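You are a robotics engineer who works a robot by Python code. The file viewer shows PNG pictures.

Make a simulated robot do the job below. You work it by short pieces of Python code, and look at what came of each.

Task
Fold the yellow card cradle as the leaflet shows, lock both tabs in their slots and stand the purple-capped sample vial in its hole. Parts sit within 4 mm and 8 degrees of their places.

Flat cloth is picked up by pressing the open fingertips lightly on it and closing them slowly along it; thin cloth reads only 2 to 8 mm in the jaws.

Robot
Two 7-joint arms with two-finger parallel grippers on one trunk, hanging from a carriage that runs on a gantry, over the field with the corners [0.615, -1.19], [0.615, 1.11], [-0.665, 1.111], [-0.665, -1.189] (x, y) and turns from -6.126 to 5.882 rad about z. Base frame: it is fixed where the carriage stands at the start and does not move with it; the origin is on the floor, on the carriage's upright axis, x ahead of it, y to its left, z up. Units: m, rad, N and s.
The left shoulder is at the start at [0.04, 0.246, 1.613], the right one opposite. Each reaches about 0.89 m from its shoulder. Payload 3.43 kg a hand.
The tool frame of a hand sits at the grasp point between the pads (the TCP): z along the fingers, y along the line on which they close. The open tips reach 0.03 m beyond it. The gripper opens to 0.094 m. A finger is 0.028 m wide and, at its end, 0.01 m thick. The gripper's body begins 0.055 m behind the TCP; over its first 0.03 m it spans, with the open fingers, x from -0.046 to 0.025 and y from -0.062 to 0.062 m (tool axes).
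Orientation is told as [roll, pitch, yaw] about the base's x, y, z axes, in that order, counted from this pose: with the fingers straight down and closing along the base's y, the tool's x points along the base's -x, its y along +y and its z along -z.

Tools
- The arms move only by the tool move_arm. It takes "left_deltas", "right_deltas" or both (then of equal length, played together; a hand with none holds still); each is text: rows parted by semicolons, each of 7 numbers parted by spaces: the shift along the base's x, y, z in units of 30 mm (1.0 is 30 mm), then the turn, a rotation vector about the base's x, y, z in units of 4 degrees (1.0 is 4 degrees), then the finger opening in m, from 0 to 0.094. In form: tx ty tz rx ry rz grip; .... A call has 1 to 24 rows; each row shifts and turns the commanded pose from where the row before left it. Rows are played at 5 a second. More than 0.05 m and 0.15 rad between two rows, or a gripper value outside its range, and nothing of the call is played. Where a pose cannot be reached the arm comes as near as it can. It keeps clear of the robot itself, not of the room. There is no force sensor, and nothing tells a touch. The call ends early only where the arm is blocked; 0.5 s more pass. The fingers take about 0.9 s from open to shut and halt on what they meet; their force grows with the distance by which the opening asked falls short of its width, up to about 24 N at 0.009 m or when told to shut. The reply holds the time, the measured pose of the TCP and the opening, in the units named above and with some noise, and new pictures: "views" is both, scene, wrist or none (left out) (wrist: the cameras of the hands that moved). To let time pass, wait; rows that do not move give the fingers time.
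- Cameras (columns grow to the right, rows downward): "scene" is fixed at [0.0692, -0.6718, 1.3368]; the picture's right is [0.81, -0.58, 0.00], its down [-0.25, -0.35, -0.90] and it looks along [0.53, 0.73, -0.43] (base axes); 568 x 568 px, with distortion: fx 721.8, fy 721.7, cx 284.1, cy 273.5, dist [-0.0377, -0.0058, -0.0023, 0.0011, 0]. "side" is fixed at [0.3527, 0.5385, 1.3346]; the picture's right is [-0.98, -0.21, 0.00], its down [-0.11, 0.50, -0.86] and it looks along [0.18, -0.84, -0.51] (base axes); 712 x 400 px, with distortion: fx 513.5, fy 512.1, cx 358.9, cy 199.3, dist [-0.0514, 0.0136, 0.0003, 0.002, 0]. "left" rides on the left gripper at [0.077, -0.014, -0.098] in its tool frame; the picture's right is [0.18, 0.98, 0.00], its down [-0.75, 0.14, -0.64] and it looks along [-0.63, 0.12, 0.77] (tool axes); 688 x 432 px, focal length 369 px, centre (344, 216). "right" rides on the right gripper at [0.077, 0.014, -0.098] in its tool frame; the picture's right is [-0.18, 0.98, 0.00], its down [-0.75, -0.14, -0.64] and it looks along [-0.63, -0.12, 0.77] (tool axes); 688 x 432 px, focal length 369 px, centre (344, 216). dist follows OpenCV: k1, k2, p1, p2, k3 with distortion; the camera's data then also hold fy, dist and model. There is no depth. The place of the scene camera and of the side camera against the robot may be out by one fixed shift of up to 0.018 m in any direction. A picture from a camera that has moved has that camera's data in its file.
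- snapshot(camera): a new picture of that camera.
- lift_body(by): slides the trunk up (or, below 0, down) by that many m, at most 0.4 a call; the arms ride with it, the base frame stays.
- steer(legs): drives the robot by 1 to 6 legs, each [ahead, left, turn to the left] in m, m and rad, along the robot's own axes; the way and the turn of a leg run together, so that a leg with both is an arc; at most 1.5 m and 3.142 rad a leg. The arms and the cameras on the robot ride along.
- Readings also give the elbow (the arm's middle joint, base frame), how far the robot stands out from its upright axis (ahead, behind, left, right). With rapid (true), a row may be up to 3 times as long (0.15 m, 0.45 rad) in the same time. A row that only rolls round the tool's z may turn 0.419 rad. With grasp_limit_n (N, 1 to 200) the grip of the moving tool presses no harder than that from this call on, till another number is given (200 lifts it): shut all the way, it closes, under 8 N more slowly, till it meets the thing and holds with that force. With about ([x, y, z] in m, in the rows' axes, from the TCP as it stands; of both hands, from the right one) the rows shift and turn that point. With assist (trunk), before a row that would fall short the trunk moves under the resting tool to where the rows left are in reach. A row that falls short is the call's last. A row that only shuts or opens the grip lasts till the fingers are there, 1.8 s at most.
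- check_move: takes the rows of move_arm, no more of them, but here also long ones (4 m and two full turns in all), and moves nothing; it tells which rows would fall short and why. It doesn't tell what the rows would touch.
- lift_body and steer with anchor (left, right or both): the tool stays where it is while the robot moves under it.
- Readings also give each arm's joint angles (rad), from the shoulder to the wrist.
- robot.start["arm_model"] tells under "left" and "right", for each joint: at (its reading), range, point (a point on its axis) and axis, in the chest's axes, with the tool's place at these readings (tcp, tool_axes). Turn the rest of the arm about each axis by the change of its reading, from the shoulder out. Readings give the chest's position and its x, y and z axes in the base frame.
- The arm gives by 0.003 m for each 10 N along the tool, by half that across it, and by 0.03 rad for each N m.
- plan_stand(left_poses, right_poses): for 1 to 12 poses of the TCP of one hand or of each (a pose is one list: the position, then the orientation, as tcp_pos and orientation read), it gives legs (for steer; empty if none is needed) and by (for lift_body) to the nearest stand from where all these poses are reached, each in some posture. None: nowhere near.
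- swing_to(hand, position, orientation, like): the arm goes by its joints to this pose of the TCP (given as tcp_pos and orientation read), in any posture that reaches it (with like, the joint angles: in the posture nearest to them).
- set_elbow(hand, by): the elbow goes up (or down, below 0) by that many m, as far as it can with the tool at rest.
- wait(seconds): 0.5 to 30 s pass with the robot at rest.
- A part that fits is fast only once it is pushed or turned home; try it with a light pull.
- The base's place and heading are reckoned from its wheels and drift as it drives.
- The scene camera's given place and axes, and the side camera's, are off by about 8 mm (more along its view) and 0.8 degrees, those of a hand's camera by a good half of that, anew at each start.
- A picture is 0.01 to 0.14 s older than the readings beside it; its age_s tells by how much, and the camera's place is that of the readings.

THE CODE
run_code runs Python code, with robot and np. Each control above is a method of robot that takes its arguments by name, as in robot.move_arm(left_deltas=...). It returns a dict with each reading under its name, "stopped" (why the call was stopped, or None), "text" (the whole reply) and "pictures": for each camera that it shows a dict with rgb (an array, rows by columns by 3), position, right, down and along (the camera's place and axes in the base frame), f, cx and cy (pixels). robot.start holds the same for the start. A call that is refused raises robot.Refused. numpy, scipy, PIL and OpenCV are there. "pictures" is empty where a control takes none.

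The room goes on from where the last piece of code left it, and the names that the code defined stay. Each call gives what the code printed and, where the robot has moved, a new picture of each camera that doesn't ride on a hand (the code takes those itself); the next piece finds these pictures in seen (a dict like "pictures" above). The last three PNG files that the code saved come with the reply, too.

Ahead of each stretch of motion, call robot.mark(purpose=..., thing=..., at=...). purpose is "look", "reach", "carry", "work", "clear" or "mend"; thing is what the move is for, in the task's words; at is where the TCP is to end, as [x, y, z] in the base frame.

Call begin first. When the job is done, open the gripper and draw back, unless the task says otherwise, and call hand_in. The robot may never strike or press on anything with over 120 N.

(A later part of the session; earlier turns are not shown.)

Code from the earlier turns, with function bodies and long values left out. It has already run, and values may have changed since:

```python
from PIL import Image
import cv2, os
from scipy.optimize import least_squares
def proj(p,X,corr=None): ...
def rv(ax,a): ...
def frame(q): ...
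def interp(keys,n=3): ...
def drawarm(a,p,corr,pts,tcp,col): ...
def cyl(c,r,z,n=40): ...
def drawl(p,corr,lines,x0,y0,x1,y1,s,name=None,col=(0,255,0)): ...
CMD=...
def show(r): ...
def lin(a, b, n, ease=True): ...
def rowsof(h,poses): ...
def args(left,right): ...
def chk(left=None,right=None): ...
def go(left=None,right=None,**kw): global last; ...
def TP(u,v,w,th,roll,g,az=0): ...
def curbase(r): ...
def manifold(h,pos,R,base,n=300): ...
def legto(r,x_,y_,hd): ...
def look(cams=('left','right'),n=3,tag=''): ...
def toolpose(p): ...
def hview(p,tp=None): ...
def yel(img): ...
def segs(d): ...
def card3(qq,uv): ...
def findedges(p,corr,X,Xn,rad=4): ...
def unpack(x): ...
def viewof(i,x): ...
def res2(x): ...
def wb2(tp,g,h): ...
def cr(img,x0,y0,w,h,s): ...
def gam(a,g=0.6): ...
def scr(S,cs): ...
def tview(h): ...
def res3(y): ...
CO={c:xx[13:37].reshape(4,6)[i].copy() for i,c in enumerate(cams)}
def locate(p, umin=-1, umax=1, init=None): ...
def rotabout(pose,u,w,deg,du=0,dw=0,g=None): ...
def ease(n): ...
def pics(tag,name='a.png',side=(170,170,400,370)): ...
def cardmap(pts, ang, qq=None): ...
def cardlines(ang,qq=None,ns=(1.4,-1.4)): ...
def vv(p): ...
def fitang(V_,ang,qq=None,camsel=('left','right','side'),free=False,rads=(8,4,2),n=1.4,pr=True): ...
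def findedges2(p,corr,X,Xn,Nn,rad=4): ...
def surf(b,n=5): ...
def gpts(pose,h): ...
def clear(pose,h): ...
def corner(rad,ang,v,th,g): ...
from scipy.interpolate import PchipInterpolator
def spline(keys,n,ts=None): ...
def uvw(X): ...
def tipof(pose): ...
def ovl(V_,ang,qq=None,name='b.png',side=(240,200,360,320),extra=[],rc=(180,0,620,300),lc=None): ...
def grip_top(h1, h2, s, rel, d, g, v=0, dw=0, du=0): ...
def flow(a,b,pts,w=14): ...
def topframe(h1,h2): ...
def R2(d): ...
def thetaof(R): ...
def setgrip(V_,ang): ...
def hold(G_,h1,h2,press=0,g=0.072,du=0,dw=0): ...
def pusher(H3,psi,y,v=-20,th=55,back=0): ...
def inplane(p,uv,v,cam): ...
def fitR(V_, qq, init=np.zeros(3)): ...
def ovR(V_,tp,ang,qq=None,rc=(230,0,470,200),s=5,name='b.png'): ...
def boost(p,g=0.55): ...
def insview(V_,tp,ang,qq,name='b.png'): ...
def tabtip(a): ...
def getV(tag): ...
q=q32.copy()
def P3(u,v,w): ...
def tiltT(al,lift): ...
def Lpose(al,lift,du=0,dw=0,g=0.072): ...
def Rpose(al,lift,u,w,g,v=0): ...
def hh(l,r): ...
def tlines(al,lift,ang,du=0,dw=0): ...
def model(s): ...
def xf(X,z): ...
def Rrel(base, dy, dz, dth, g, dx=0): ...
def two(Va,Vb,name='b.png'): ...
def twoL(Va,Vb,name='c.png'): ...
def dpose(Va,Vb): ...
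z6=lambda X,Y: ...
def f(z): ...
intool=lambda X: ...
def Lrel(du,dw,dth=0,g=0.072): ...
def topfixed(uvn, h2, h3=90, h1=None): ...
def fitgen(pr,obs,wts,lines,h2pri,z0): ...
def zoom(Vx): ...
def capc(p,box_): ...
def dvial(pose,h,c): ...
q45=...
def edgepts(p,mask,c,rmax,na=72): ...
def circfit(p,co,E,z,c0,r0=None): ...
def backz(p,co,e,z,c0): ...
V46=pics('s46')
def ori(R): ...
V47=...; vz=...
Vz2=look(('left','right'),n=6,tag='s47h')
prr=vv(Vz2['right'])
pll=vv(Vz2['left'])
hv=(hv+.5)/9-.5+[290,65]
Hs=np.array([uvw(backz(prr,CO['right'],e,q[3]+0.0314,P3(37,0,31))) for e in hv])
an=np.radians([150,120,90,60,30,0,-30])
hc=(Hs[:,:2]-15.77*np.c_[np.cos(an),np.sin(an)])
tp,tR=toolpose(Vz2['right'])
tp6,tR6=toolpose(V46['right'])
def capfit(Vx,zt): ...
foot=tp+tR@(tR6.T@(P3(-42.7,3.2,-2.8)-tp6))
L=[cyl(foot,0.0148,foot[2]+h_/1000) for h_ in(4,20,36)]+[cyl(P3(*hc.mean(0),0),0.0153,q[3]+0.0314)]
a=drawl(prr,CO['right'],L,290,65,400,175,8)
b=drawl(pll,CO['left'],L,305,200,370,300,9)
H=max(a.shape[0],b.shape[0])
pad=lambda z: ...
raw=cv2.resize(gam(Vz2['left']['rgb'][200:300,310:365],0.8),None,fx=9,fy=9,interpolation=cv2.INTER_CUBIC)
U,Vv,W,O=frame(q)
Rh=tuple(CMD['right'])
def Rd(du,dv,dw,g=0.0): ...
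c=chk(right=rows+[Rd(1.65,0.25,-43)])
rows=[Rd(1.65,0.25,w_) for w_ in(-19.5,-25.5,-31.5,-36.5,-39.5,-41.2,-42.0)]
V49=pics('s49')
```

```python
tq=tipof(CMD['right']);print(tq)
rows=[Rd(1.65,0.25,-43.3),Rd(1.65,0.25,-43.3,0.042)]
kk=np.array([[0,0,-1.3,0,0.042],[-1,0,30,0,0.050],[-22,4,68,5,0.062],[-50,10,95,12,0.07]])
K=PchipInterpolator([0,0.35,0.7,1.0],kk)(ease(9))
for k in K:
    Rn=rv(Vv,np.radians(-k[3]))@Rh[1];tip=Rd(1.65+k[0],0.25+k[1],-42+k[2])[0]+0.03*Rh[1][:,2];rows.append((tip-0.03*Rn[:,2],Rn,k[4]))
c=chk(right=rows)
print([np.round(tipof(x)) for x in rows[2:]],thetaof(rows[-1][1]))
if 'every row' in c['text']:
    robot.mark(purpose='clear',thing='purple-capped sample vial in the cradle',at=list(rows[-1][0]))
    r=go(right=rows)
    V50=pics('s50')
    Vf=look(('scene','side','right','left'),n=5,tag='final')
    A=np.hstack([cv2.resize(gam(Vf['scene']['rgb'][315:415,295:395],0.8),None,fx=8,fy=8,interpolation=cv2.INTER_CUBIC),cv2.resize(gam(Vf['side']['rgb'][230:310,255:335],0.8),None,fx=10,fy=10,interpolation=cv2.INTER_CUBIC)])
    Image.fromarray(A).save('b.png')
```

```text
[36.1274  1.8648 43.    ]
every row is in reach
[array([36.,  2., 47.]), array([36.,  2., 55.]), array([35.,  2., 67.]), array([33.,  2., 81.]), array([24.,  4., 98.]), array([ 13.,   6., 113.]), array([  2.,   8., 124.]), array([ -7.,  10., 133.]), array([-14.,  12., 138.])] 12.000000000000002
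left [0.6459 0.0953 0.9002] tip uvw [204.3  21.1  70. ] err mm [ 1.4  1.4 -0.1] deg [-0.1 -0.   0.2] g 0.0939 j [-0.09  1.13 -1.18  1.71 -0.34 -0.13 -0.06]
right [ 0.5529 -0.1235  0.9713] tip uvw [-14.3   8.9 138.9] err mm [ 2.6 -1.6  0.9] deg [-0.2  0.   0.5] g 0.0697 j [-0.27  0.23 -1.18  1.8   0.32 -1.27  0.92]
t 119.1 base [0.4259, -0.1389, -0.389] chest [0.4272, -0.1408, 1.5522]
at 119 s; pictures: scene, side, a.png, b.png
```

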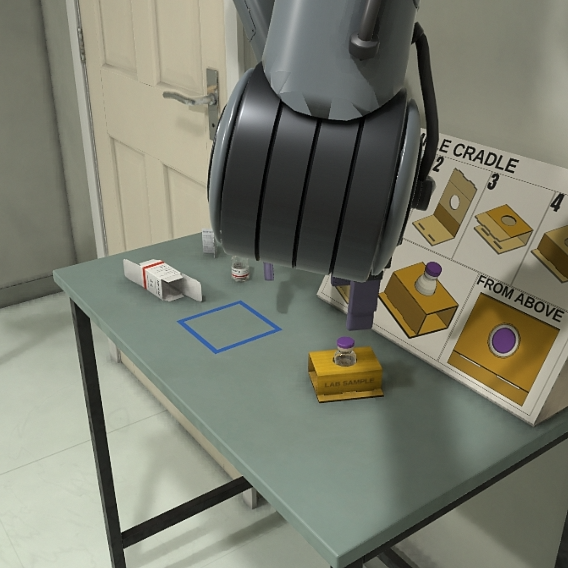

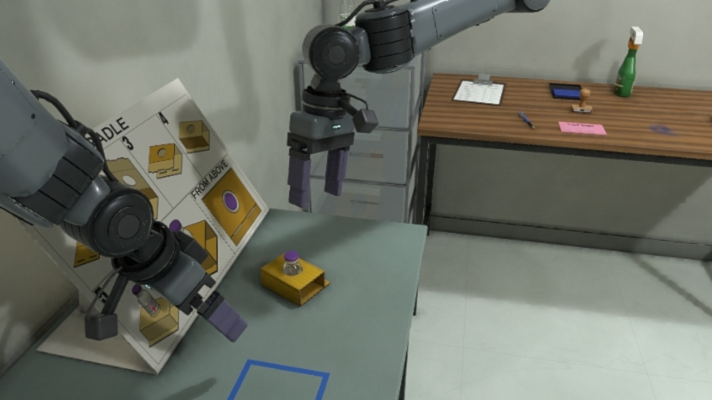

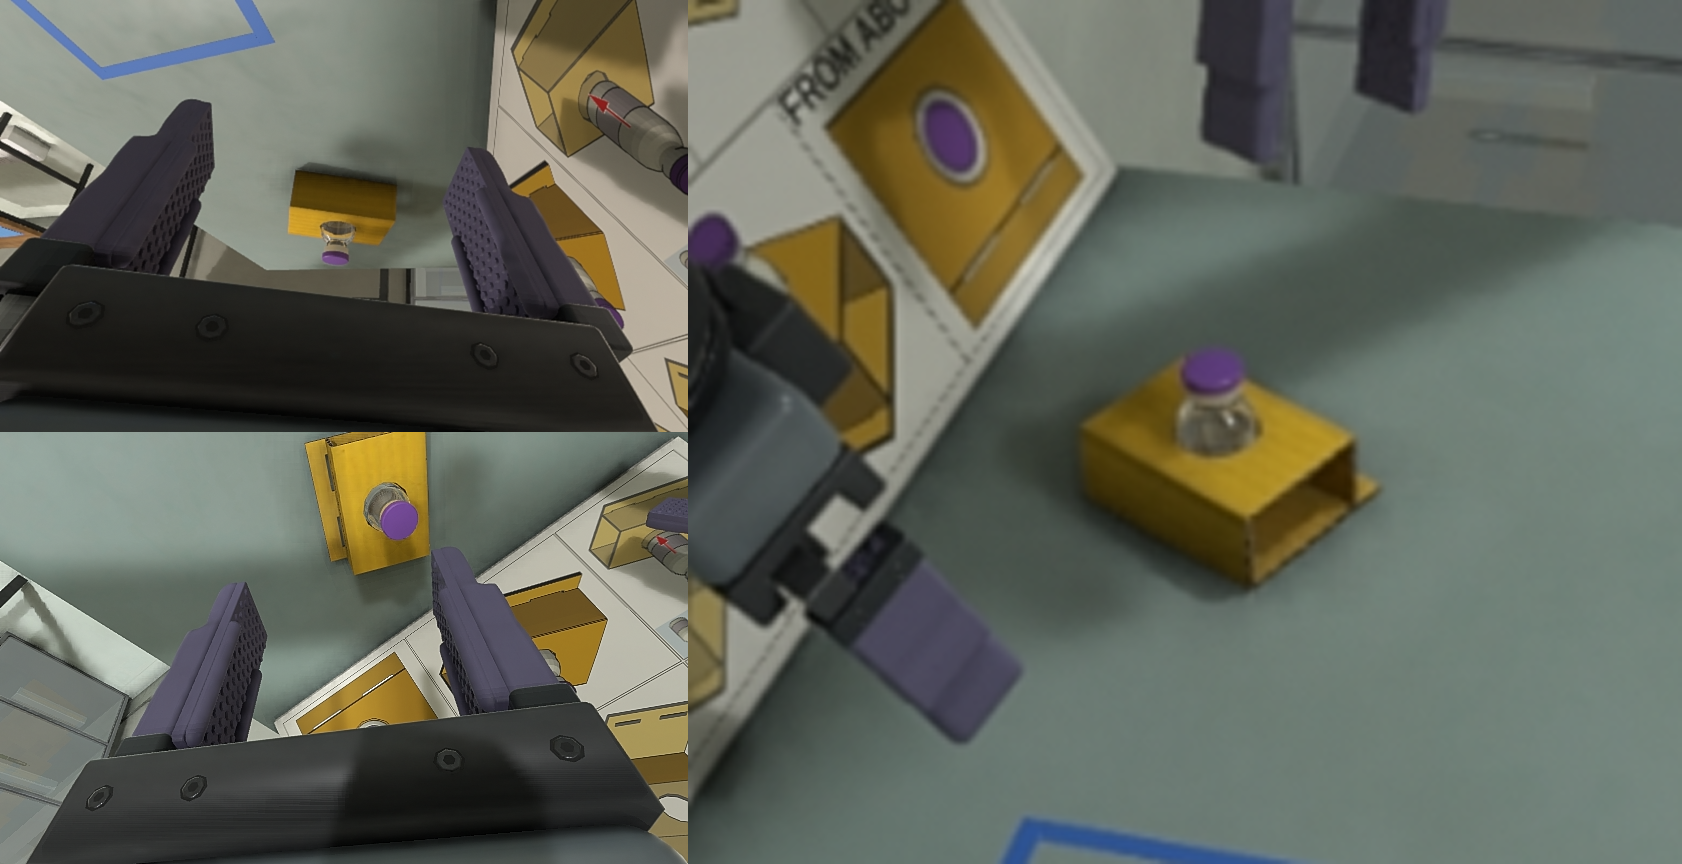

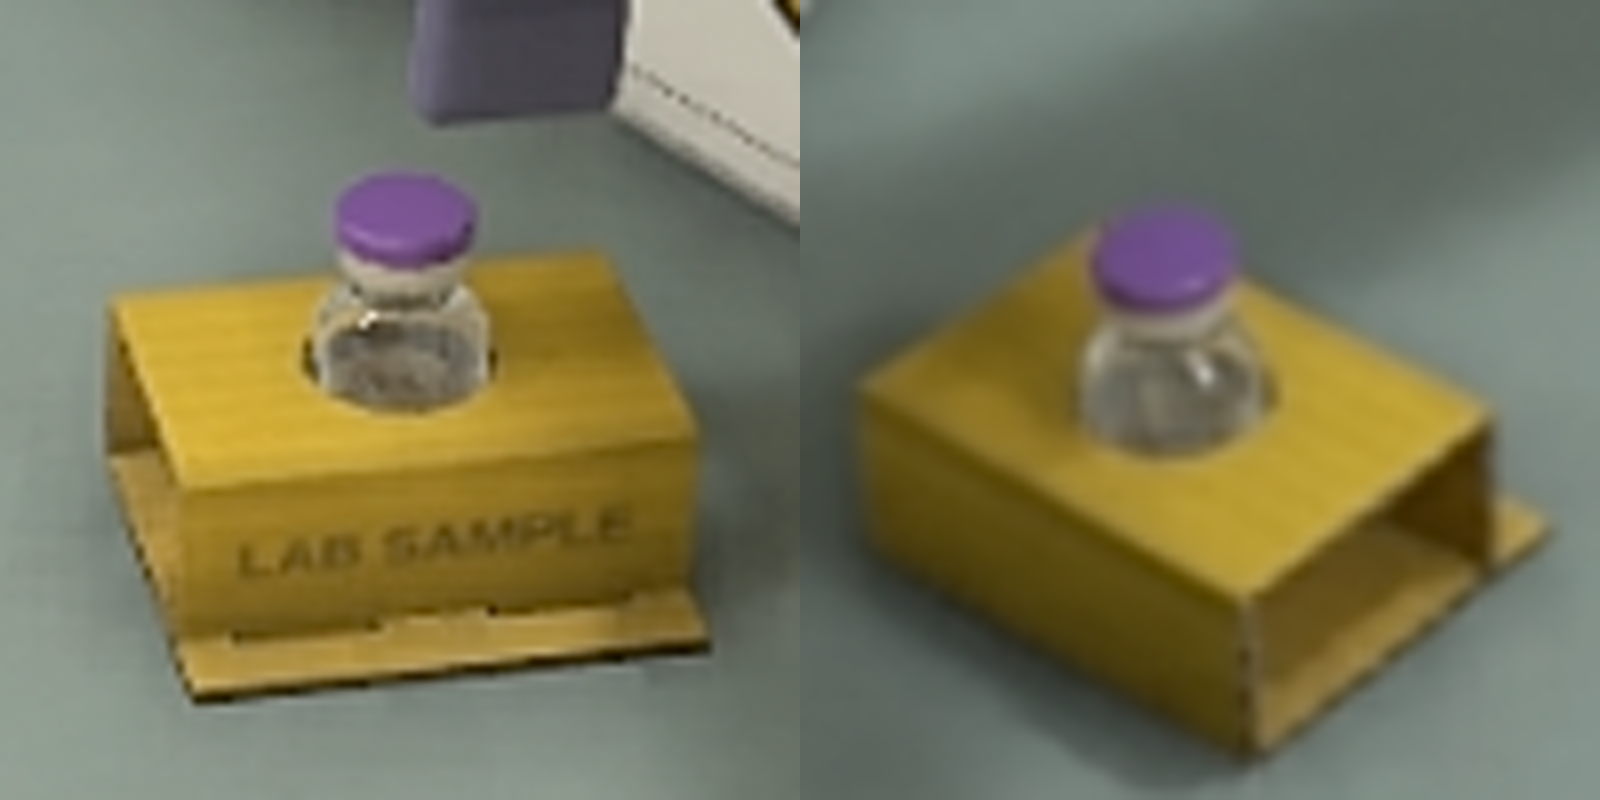

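```python
af,qf=fitang(Vf,np.array([90.5,90,91.]),q45,free=True,rads=(4,3,2),camsel=('scene','side','right','left'))
cs,_=capc(Vf['scene'],(332,332,358,352));cd,_=capc(Vf['side'],(280,247,304,265))
Xf=least_squares(lambda X:np.r_[proj(Vf['scene'],X[None],CO['scene'])[0]-cs,proj(Vf['side'],X[None],CO['side'])[0]-cd],[0.586,-0.077,0.86])
print('cap centre',np.round(uvw(Xf.x),1),'hole centre',np.round(uvw(cardmap([(128.5,0,-1.4)],af,qf)[0]),1),'(cap centre on the bare table was w 54.6)')
s0=robot.start['pictures']
Image.fromarray(np.vstack([np.hstack([s0['scene']['rgb'],V47['side']['rgb'][:0].reshape(568,0,3) if False else np.zeros((568,4,3),np.uint8),Vf['scene']['rgb'],np.zeros((568,284,3),np.uint8)]),np.hstack([s0['side']['rgb'],Vf['side']['rgb']])])).save('b.png')
Image.fromarray(cv2.resize(gam(Vf['right']['rgb'][0:150,295:445],0.8),None,fx=6,fy=6,interpolation=cv2.INTER_CUBIC)).save('c.png')
```

```text
angles [91.  89.5 82.1] base shift [ 0.16  0.28 -0.09] n {'scene': 119, 'side': 92, 'right': 95, 'left': 99} cost 79.9 sd [0.3 0.5 1.4]
cap centre [35.9  0.1 58.4] hole centre [36.5 -0.1 31.1] (cap centre on the bare table was w 54.6)
at 119 s; pictures: b.png, c.png
```

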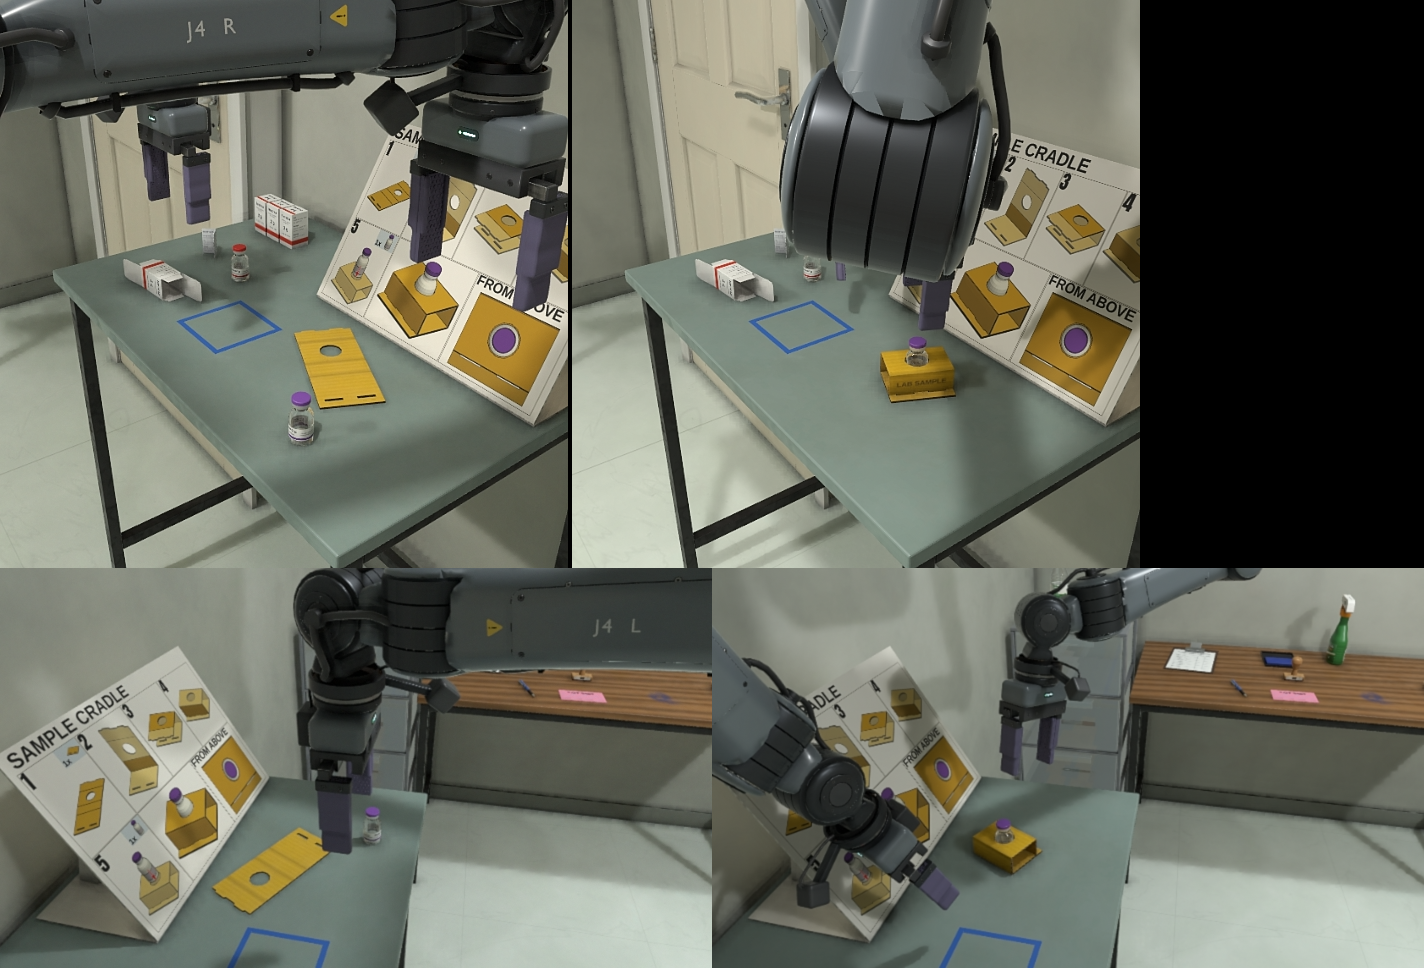

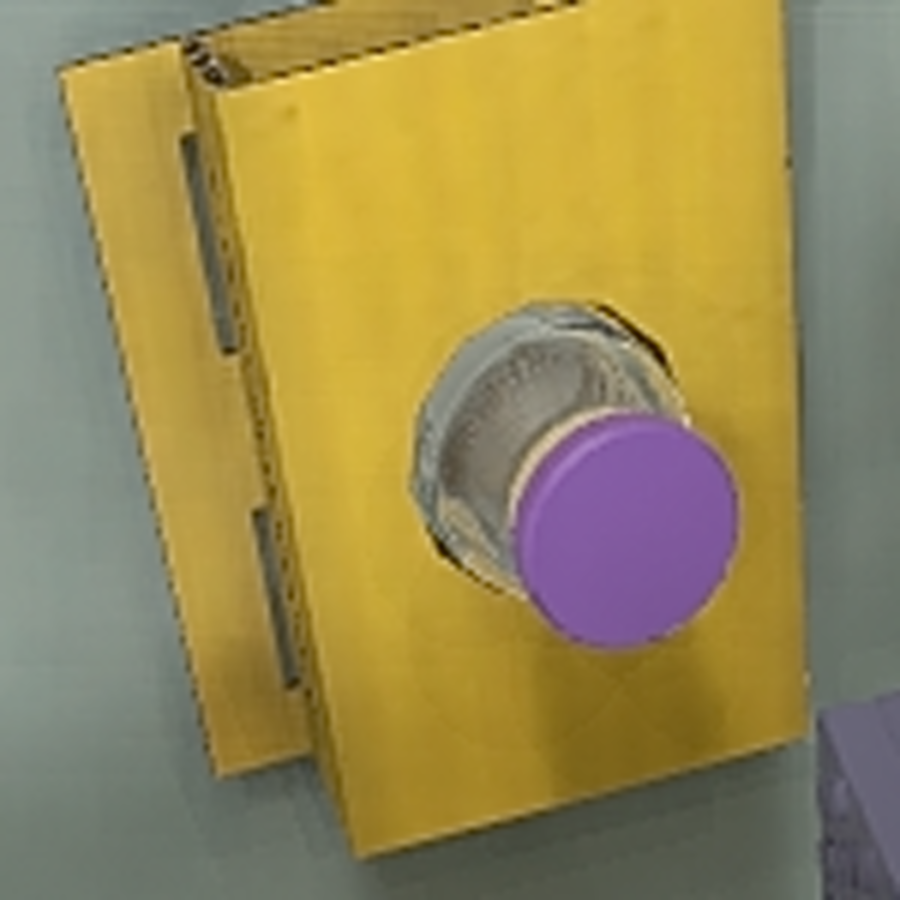

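```python
prr=vv(Vf['right']);zc=lambda X,Y:np.array([(X+.5)/6-.5+295,(Y+.5)/6-.5])
B=lambda e,w_:uvw(backz(prr,CO['right'],zc(*e),q[3]+w_/1000,P3(10,0,0)))
lipn,lipf=B((60,73),0),B((217,779),0)
bn,bf=B((181,49),0),B((306,752),0)
tn,tf=B((218,96),30.2),B((358,860),30.2)
for nm,x_ in zip(['lip near','lip far','wall foot near','wall foot far','wall top near','wall top far'],[lipn,lipf,bn,bf,tn,tf]): print(nm,np.round(x_,1))
print('tab wall lean, deg',np.round(np.degrees(np.arctan2([bn[0]-tn[0],bf[0]-tf[0]],30.2)),1))
```

```text
lip near [-3.2 41.6  0. ]
lip far [ -3.2 -41.8   0. ]
wall foot near [10.1 41.   0. ]
wall foot far [  8.9 -41.4   0. ]
wall top near [ 8.7 41.4 30.2]
wall top far [  8.7 -42.2  30.2]
tab wall lean, deg [2.6 0.4]
at 119 s; pictures: none, as the robot has not moved
```

Request:
hand_in()

```text
Handed in.
```

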